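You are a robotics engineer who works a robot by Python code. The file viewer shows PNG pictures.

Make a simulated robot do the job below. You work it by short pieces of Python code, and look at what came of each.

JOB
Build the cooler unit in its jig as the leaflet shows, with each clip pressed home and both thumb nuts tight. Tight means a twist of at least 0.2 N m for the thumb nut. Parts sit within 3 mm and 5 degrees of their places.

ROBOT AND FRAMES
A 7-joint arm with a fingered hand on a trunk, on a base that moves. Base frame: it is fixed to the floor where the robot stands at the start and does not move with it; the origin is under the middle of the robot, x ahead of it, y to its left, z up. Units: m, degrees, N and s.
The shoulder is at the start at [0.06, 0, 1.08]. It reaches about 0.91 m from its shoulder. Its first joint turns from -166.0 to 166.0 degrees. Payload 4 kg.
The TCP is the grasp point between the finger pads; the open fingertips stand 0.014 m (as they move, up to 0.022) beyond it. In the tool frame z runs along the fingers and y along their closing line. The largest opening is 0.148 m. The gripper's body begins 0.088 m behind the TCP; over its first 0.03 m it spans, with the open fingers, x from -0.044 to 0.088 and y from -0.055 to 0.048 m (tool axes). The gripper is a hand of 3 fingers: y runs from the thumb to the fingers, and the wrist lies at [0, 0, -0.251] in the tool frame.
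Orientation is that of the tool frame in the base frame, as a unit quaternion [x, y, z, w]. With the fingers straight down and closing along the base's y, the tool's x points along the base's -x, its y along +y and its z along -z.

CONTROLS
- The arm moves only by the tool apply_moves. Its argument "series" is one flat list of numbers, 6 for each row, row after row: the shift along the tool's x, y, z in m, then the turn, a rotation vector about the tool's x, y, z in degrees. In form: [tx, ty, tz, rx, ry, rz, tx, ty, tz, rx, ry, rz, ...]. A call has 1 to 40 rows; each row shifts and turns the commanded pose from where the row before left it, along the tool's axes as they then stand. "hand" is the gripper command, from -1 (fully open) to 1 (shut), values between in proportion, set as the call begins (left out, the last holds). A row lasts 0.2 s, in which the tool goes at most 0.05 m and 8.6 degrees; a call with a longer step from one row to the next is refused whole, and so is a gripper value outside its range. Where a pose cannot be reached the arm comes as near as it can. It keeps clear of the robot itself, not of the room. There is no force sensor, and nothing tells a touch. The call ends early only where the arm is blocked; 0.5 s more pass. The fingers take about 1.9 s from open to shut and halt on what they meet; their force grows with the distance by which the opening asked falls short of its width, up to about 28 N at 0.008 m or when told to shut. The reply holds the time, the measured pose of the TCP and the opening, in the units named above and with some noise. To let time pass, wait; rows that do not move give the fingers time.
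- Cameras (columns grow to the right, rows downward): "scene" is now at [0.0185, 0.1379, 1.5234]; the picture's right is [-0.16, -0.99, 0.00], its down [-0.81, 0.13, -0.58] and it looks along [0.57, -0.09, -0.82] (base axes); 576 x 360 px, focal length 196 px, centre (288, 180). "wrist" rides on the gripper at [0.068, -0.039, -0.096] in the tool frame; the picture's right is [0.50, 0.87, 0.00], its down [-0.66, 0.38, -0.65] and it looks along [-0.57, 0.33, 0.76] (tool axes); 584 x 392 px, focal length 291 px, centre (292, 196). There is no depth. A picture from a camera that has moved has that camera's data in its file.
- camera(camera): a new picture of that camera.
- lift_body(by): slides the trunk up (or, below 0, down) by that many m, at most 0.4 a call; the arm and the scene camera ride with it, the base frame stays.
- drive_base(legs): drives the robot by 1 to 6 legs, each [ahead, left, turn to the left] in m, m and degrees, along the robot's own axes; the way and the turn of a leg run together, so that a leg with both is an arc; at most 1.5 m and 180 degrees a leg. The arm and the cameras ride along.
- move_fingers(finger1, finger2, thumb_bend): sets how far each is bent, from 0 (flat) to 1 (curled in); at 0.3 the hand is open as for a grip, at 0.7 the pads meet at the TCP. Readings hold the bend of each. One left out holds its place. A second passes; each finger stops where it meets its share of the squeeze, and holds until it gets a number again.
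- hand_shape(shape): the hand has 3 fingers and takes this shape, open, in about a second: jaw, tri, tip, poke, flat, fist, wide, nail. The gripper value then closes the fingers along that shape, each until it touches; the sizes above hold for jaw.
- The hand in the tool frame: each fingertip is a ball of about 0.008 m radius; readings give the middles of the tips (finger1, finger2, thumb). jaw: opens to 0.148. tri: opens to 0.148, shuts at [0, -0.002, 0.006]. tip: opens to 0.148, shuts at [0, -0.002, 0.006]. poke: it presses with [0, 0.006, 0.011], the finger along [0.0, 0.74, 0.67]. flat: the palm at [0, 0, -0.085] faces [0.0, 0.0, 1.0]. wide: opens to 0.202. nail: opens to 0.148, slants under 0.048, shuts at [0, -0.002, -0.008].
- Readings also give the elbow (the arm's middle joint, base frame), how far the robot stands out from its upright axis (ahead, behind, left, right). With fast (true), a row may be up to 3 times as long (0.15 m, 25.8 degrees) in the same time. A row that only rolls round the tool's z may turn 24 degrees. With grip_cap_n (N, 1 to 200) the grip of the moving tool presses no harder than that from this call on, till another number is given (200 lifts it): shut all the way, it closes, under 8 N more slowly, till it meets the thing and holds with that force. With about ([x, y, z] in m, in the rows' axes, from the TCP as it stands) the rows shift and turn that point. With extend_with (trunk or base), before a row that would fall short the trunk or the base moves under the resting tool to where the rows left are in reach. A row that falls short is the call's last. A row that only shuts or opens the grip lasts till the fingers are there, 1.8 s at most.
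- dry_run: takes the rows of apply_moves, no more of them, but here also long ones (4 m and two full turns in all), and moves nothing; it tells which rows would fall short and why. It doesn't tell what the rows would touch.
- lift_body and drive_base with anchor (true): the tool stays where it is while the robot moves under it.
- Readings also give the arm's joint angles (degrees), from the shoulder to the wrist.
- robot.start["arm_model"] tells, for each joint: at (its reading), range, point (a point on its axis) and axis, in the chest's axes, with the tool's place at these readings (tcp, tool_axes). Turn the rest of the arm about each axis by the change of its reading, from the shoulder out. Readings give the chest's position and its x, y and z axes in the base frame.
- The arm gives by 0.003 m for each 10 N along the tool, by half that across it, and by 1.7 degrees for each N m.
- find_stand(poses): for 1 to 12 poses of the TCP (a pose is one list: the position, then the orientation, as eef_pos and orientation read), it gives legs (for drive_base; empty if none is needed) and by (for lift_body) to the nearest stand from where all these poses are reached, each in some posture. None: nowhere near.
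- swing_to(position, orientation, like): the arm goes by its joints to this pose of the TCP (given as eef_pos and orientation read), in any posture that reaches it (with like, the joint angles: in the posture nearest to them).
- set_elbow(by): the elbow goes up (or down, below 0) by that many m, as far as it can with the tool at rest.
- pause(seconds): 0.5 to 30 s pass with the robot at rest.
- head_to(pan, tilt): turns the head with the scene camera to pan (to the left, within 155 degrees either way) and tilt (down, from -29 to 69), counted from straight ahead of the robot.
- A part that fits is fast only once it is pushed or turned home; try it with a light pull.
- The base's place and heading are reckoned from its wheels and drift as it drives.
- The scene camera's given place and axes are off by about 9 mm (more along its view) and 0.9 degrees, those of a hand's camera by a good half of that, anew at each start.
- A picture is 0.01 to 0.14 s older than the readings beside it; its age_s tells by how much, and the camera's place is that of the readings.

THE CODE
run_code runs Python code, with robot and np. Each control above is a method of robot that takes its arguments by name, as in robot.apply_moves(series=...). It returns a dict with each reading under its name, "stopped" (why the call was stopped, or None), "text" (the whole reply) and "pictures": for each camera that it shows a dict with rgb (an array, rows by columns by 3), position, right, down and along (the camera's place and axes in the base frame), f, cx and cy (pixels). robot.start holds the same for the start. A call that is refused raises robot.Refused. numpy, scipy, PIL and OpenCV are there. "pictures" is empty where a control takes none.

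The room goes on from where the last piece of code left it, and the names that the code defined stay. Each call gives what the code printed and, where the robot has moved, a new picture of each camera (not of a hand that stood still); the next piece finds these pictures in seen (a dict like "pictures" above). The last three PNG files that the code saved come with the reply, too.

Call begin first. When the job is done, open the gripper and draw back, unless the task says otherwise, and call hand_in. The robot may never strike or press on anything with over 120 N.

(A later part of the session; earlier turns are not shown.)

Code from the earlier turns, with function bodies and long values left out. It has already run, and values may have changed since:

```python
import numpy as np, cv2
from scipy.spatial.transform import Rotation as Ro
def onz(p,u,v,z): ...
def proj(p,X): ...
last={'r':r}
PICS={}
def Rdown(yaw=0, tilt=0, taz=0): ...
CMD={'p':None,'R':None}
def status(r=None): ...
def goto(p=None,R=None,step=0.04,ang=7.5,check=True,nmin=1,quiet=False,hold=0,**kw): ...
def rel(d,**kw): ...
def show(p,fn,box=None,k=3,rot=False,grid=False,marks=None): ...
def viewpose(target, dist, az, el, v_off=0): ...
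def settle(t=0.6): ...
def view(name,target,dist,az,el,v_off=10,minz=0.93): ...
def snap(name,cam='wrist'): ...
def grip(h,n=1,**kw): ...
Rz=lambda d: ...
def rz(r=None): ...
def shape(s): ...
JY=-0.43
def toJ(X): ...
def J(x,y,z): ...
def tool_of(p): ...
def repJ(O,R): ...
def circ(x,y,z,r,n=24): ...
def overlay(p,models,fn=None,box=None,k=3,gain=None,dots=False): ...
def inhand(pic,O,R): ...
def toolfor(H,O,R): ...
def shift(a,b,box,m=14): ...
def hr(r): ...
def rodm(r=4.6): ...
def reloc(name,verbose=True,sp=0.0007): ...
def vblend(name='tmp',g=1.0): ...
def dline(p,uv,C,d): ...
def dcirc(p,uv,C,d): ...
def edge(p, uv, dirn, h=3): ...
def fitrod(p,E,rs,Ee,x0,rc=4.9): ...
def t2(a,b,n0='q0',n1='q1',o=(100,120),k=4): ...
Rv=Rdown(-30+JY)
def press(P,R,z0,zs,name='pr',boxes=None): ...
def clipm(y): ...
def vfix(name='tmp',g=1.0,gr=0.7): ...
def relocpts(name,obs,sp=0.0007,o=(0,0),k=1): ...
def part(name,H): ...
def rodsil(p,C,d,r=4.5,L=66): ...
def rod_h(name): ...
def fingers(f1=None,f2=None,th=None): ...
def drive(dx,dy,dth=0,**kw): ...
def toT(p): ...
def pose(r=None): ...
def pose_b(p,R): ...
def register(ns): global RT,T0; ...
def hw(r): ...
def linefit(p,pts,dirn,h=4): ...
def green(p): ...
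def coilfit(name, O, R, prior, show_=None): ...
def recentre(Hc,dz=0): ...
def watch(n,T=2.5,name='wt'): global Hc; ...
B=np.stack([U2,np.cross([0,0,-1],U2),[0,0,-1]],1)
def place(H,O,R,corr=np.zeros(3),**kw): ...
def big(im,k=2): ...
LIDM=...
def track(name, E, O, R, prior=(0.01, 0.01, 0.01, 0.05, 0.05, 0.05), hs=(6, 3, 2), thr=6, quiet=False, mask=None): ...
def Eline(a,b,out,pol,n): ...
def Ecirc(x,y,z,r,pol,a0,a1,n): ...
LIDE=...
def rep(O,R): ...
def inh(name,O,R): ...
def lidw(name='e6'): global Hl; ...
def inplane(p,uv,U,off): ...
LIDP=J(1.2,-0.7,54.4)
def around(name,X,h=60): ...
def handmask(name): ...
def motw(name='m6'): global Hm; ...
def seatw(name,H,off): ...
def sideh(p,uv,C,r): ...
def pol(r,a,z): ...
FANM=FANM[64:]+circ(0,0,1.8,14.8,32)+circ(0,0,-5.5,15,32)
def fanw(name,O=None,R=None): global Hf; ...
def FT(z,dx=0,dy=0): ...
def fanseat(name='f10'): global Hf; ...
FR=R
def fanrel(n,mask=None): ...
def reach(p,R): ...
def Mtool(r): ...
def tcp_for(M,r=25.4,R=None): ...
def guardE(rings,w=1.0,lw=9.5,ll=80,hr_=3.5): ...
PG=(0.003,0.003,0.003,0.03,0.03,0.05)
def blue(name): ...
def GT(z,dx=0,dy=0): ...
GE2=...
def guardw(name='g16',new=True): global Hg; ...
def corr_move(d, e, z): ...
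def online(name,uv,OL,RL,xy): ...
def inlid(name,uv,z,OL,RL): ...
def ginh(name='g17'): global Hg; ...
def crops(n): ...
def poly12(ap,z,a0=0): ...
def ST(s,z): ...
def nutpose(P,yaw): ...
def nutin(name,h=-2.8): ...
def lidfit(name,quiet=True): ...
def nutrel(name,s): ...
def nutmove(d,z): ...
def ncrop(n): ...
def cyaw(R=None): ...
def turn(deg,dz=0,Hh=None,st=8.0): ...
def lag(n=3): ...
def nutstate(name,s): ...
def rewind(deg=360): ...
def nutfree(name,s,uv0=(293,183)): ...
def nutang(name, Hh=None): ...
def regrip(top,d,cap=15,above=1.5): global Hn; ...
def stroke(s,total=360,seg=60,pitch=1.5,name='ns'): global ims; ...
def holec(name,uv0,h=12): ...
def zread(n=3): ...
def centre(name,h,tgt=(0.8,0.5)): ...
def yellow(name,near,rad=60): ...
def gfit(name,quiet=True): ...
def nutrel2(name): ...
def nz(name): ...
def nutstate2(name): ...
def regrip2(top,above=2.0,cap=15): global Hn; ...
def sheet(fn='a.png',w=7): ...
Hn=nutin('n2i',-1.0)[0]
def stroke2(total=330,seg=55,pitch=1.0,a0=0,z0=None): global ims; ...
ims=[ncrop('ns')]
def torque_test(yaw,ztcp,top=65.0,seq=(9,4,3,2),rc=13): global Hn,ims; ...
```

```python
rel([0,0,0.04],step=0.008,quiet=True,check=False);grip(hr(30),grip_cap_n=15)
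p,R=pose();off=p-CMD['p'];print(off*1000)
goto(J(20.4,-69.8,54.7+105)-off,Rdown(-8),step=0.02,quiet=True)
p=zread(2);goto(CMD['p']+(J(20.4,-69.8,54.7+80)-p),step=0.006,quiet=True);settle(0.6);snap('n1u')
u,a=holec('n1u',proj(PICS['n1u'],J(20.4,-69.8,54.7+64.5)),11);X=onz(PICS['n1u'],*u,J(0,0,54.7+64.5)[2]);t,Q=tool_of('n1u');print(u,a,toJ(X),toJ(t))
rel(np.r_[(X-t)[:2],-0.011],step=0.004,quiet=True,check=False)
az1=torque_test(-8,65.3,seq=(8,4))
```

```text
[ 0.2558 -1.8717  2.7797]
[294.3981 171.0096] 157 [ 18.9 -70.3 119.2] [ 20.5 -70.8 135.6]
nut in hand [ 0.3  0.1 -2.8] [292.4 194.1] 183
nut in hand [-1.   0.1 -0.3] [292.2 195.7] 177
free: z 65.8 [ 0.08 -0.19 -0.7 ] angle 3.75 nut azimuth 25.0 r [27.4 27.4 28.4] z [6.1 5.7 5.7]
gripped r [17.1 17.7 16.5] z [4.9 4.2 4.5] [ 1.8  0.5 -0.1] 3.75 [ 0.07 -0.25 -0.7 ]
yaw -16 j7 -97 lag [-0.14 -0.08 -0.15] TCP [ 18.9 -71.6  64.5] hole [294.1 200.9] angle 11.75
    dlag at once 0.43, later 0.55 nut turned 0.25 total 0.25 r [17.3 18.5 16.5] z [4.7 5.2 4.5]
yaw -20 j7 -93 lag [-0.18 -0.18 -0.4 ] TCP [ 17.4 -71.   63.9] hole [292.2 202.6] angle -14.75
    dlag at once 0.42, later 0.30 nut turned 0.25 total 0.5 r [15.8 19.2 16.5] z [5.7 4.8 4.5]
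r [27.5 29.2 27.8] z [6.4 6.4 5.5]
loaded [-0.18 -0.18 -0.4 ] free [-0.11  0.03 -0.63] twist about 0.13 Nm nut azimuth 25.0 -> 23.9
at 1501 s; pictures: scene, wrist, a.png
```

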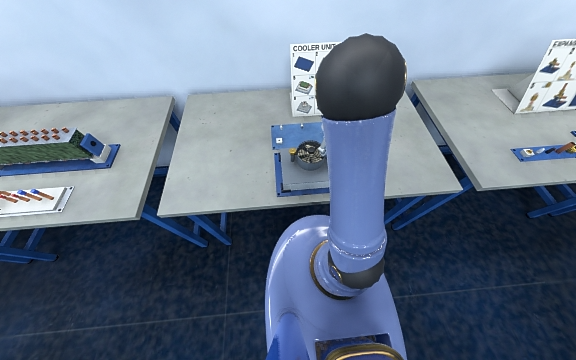

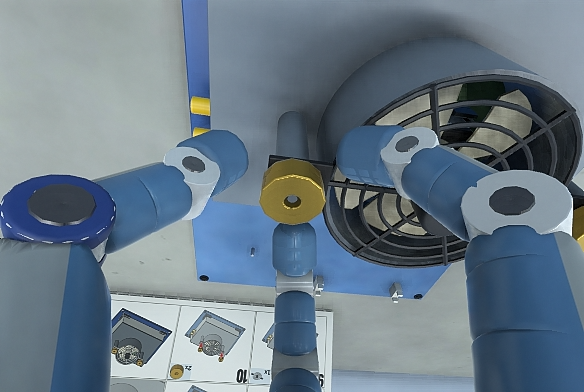

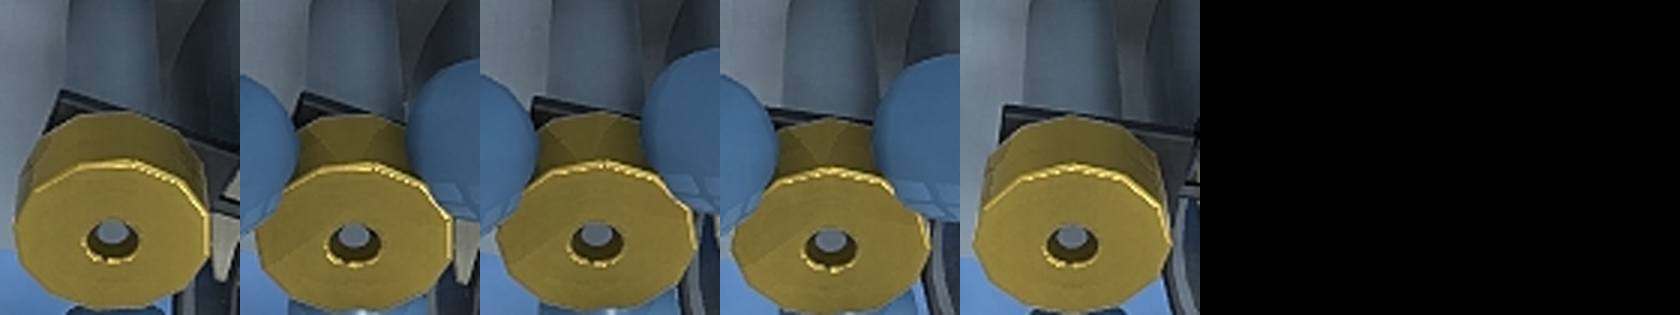

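```python
az1=torque_test(-4.5,65.3,seq=(8,3,3))
```

```text
nut in hand [ 0.9 -0.7 -2.8] [290.2 195.2] 173
nut in hand [ 0.9  0.1 -0.3] [292.4 199.3] 177
free: z 65.7 [-0.04 -0.23 -0.41] angle 0.0 nut azimuth 25.1 r [27.9 29.2 27.8] z [5.8 6.4 5.5]
gripped r [17.1 17.9 16.8] z [4.8 5.7 5.3] [ 1.7  0.9 -0. ] 0.25 [-0.04 -0.23 -0.53]
yaw -12 j7 -100 lag [ 0.08 -0.14 -0.45] TCP [ 19.1 -71.8  64.4] hole [295. 200.] angle 7.25
    dlag at once -0.15, later -0.03 nut turned 0.75 total 0.75 r [18.2 16.9 16.1] z [4.6 5.3 5. ]
yaw -16 j7 -98 lag [-0.03 -0.11 -0.08] TCP [ 19.1 -71.5  64.2] hole [295.1 199.9] angle 10.0
    dlag at once 0.22, later 0.33 nut turned 0.25 total 1.0 r [18.  16.9 16.1] z [5.5 5.3 5. ]
yaw -18 j7 -95 lag [-0.18 -0.19 -0.17] TCP [ 19.1 -71.2  64.3] hole [294.8 199.8] angle 13.25
    dlag at once 0.24, later 0.24 nut turned -0.25 total 0.75 r [18.  16.9 16.9] z [5.5 5.3 4.5]
r [27.6 27.8 28.6] z [6.1 6.4 5.7]
loaded [-0.18 -0.19 -0.17] free [-0.03 -0.11 -0.75] twist about 0.34 Nm nut azimuth 25.1 -> 22.7
at 1523 s; pictures: scene, wrist, a.png
```

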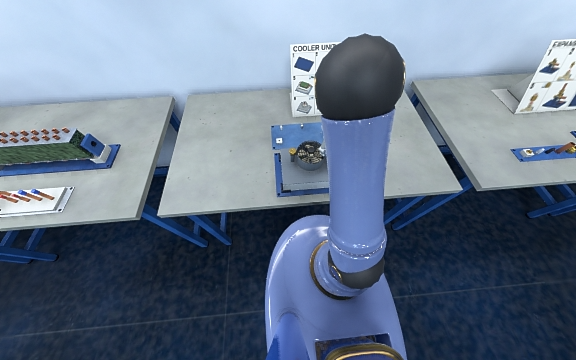

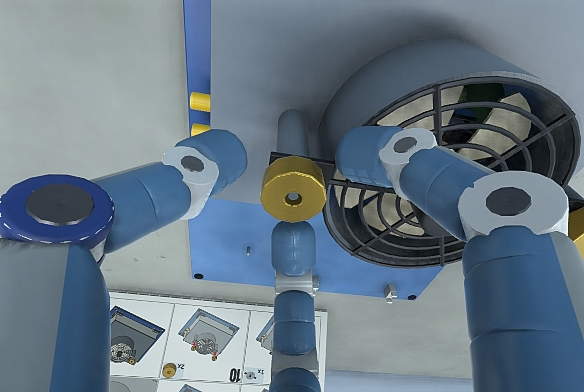

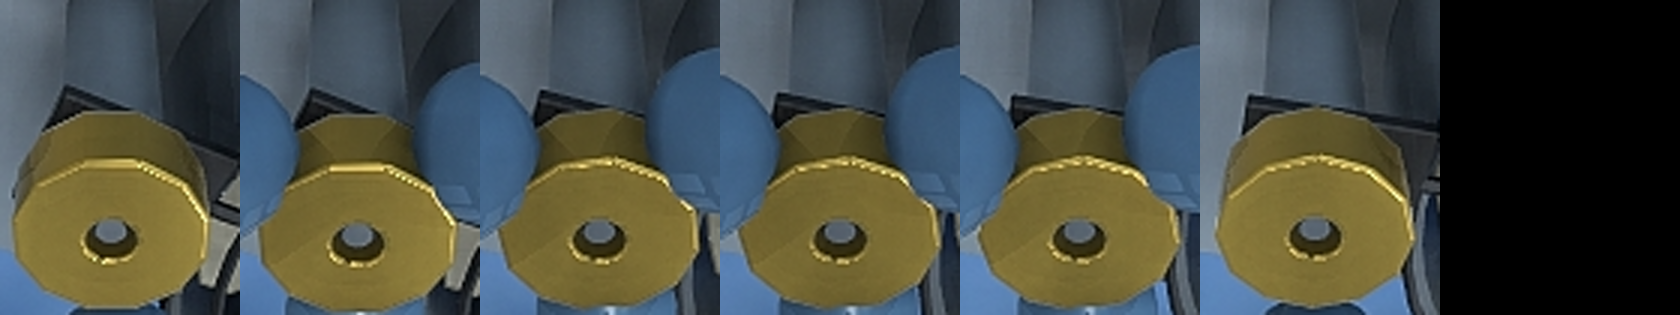

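```python
rel([0,0,0.04],step=0.008,quiet=True,check=False);grip(-1,grip_cap_n=200)
goto(J(-10,0,190),Rv,quiet=True);settle(0.8);snap('z1');reloc('z1')
OL,RL=track('z1',LIDE[:40],LIDP,Rz(JY),prior=(0.003,0.003,0.001,0.003,0.003,0.01));repJ(OL,RL)
O,R=track('z1',GE2,GT(50),Rz(JY+90),prior=PG,hs=(3,2));print((RL.T@(O-OL)*1000).round(1),np.degrees(Ro.from_matrix(RL.T@R@Rz(-90)).as_rotvec()).round(2))
overlay('z1',[(FANM,OL+RL@np.array([0.02,0,0.0407]),FR),(LIDM[:4],OL,RL)],'a.png',dots=True,k=4,box=(140,0,440,230))
view('z2',J(0,115,55),0.25,-85,28,5,minz=0.89);show('z2','b.png',box=(120,60,500,300),k=3)
goto(CMD['p']+[0,0,0.1],Rdown(-100),quiet=True)
```

```text
z1 4 landmarks, shift mm [ 0.  -0.4  0.3] res [ 0.  -0.1  0.1  0.1 -0.2 -0.1 -0.   0.1]
z1 31 of 40 med res 0.18 | in jig frame [ 1.2 -0.6 55.8] rot [ 0.    0.09 -0.13]
z1 65 of 124 med res 0.35 | [17.7 -0.8 50.6] [0.64 0.78 0.25]
at 1534 s; pictures: scene, wrist, a.png, b.png
```

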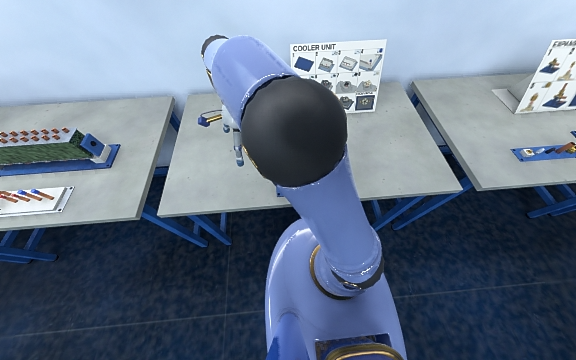

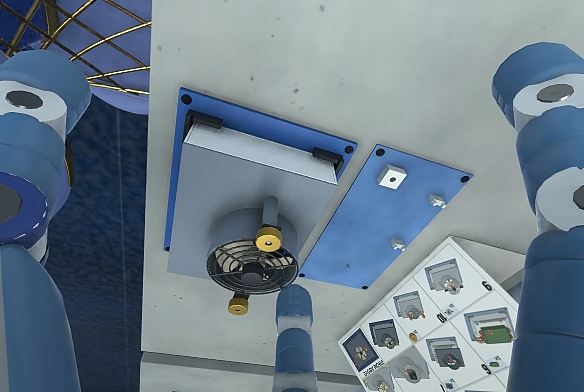

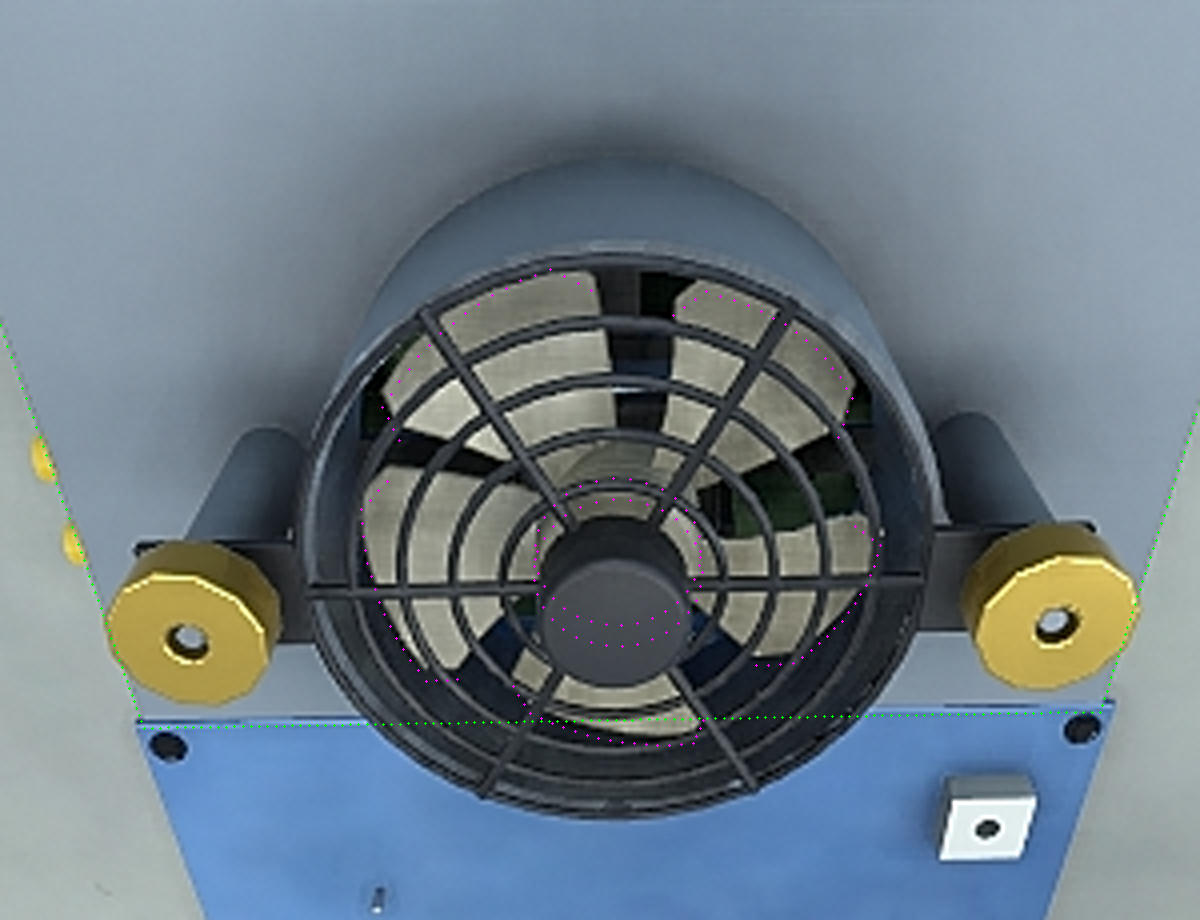

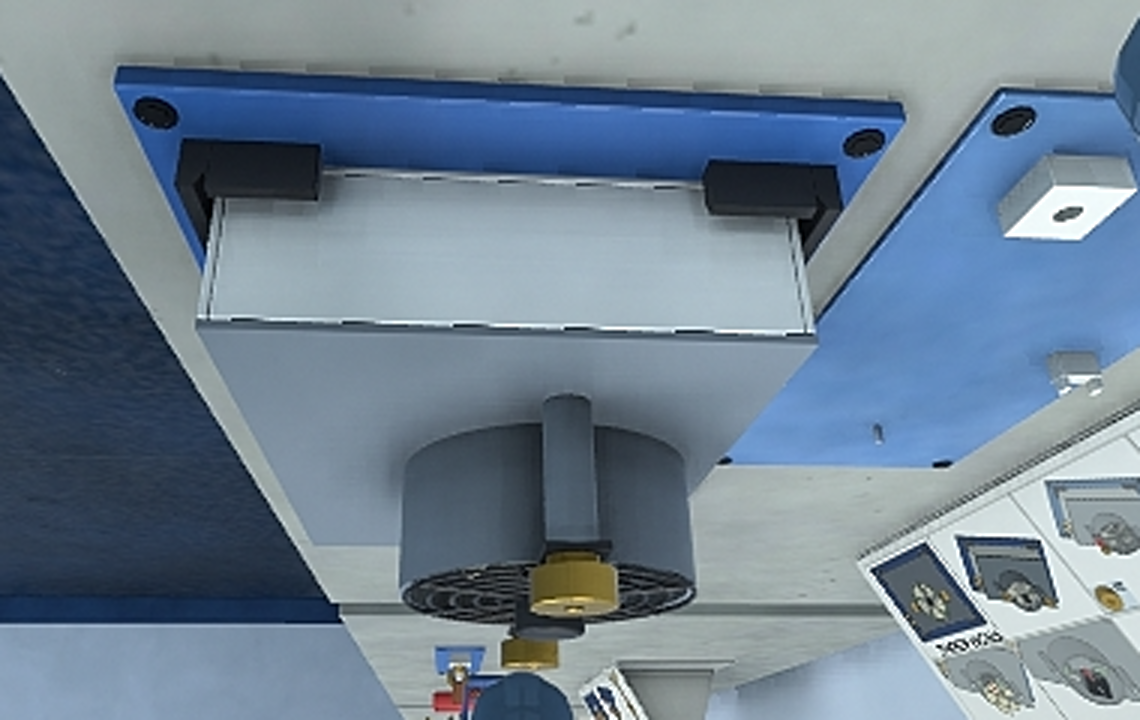

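```python
goto(J(0,0,230),Rv,quiet=True)
pp,RR=viewpose(J(0,-115,55),0.25,70,28,5)
goto(pp+[0,0,0.12],Rdown(30),quiet=True)
view('z3',J(0,-115,55),0.25,70,28,5,minz=0.89);show('z3','a.png',box=(90,50,480,300),k=3)
goto(CMD['p']+[0,0,0.1],Rdown(30),quiet=True)
```

```text
at 1542 s; pictures: scene, wrist, a.png
```

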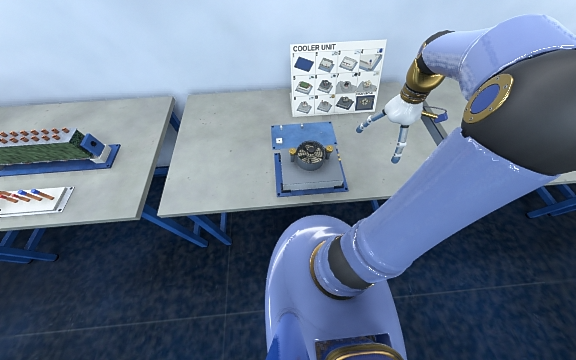

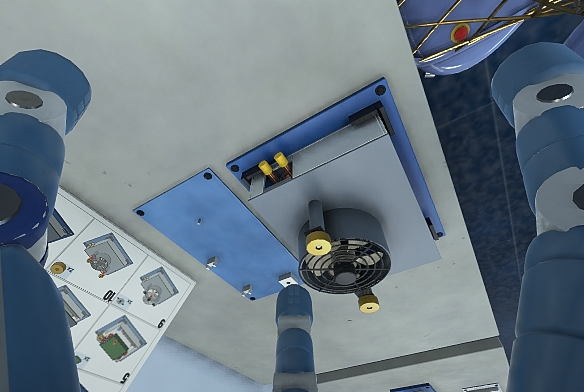

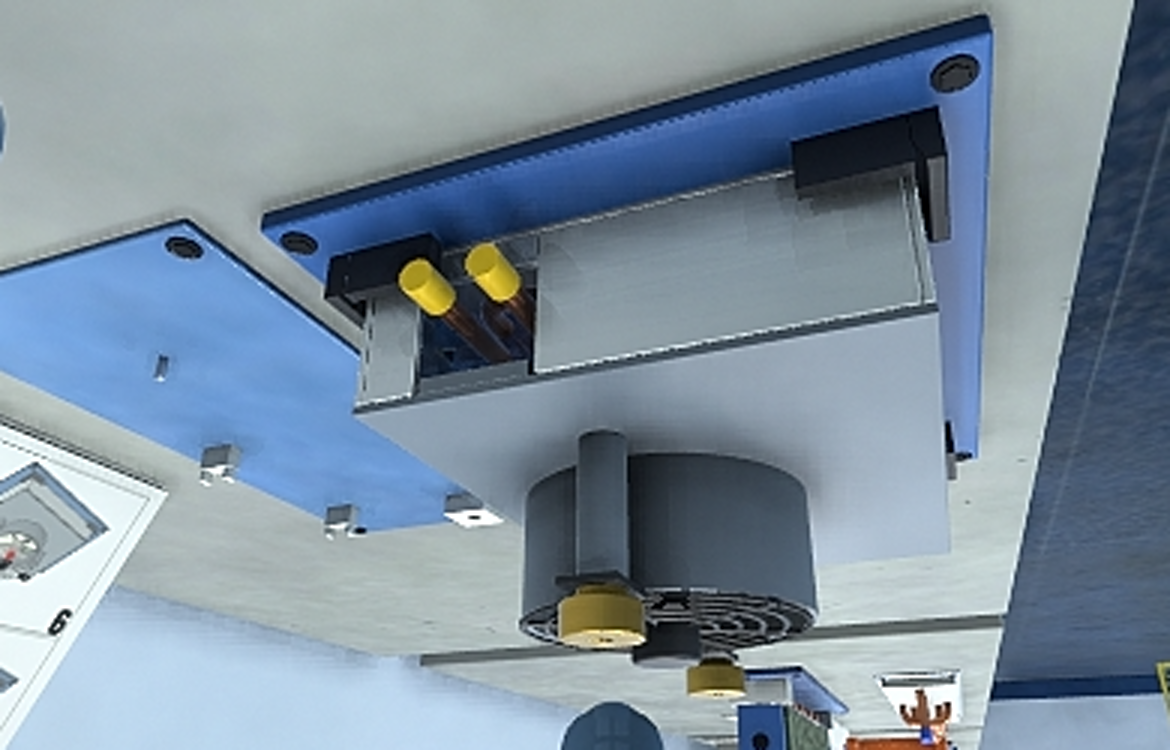

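```python
goto([0.52,-0.30,1.08],Rdown(-20),quiet=True);grip(-1);settle(2.0);status()
snap('zs','scene');show('zs','a.png',box=(140,25,480,230),k=4)
```

```text
t 1546 p [ 0.5157 -0.3025  1.0828] z-axis [ 0.007  0.002 -1.   ] yaw -20.7 grip 0.1478 bend [0.3, 0.3, 0.3] | err mm [-4.3 -2.5  2.8] deg [ 0.1 -0.4 -0.7]
at 1546 s; pictures: scene, wrist, a.png
```

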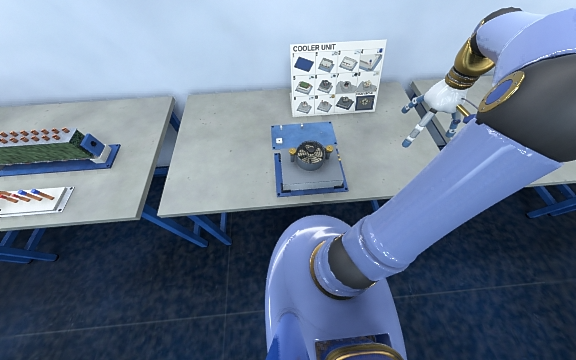

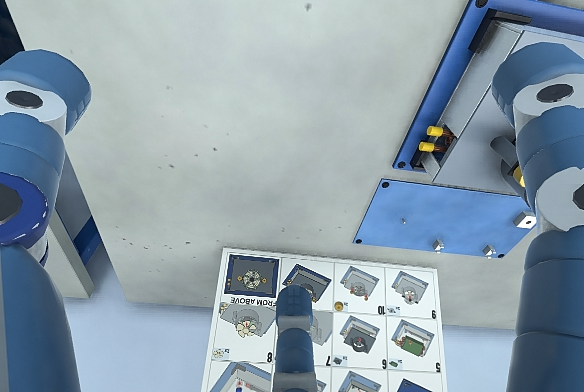

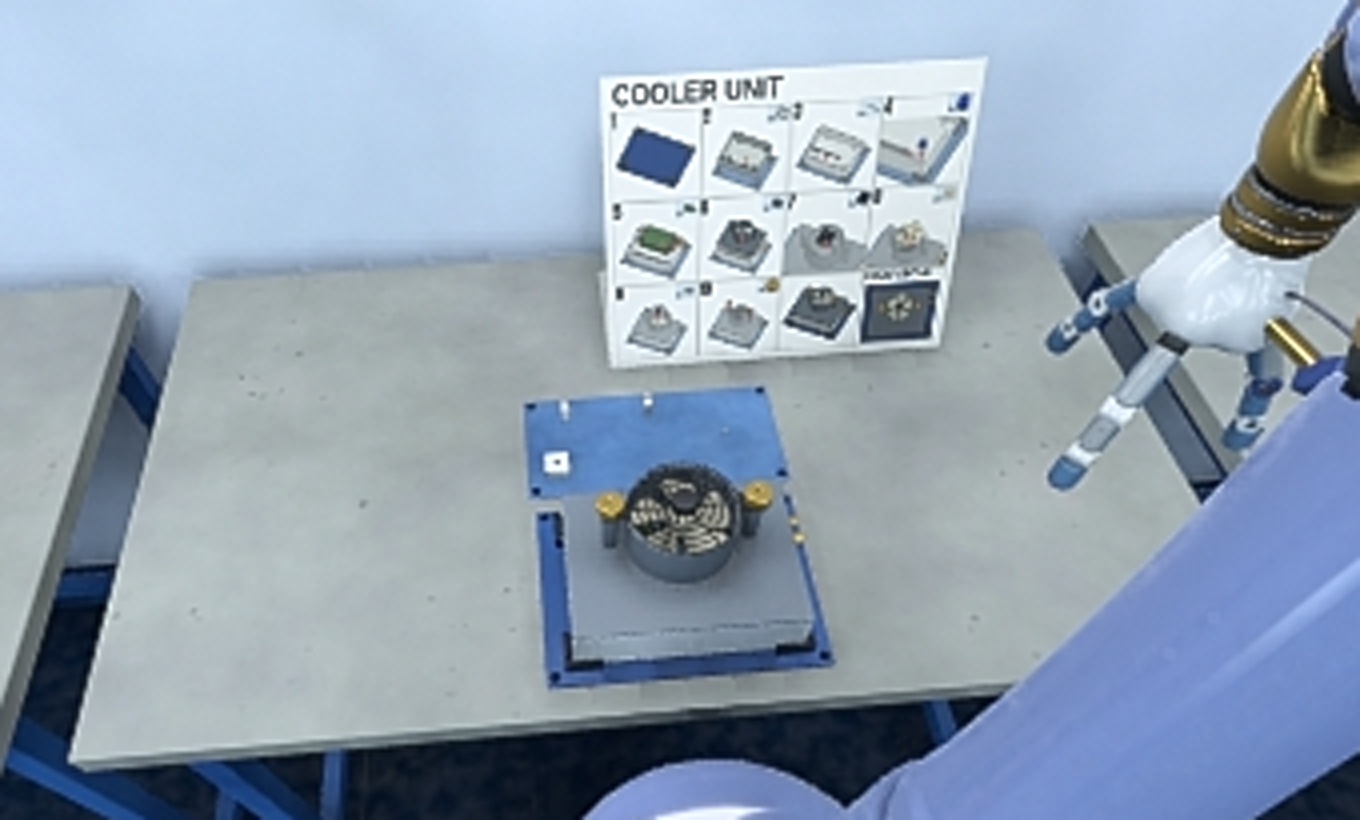

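Request:
hand_in()

```text
Handed in.
```

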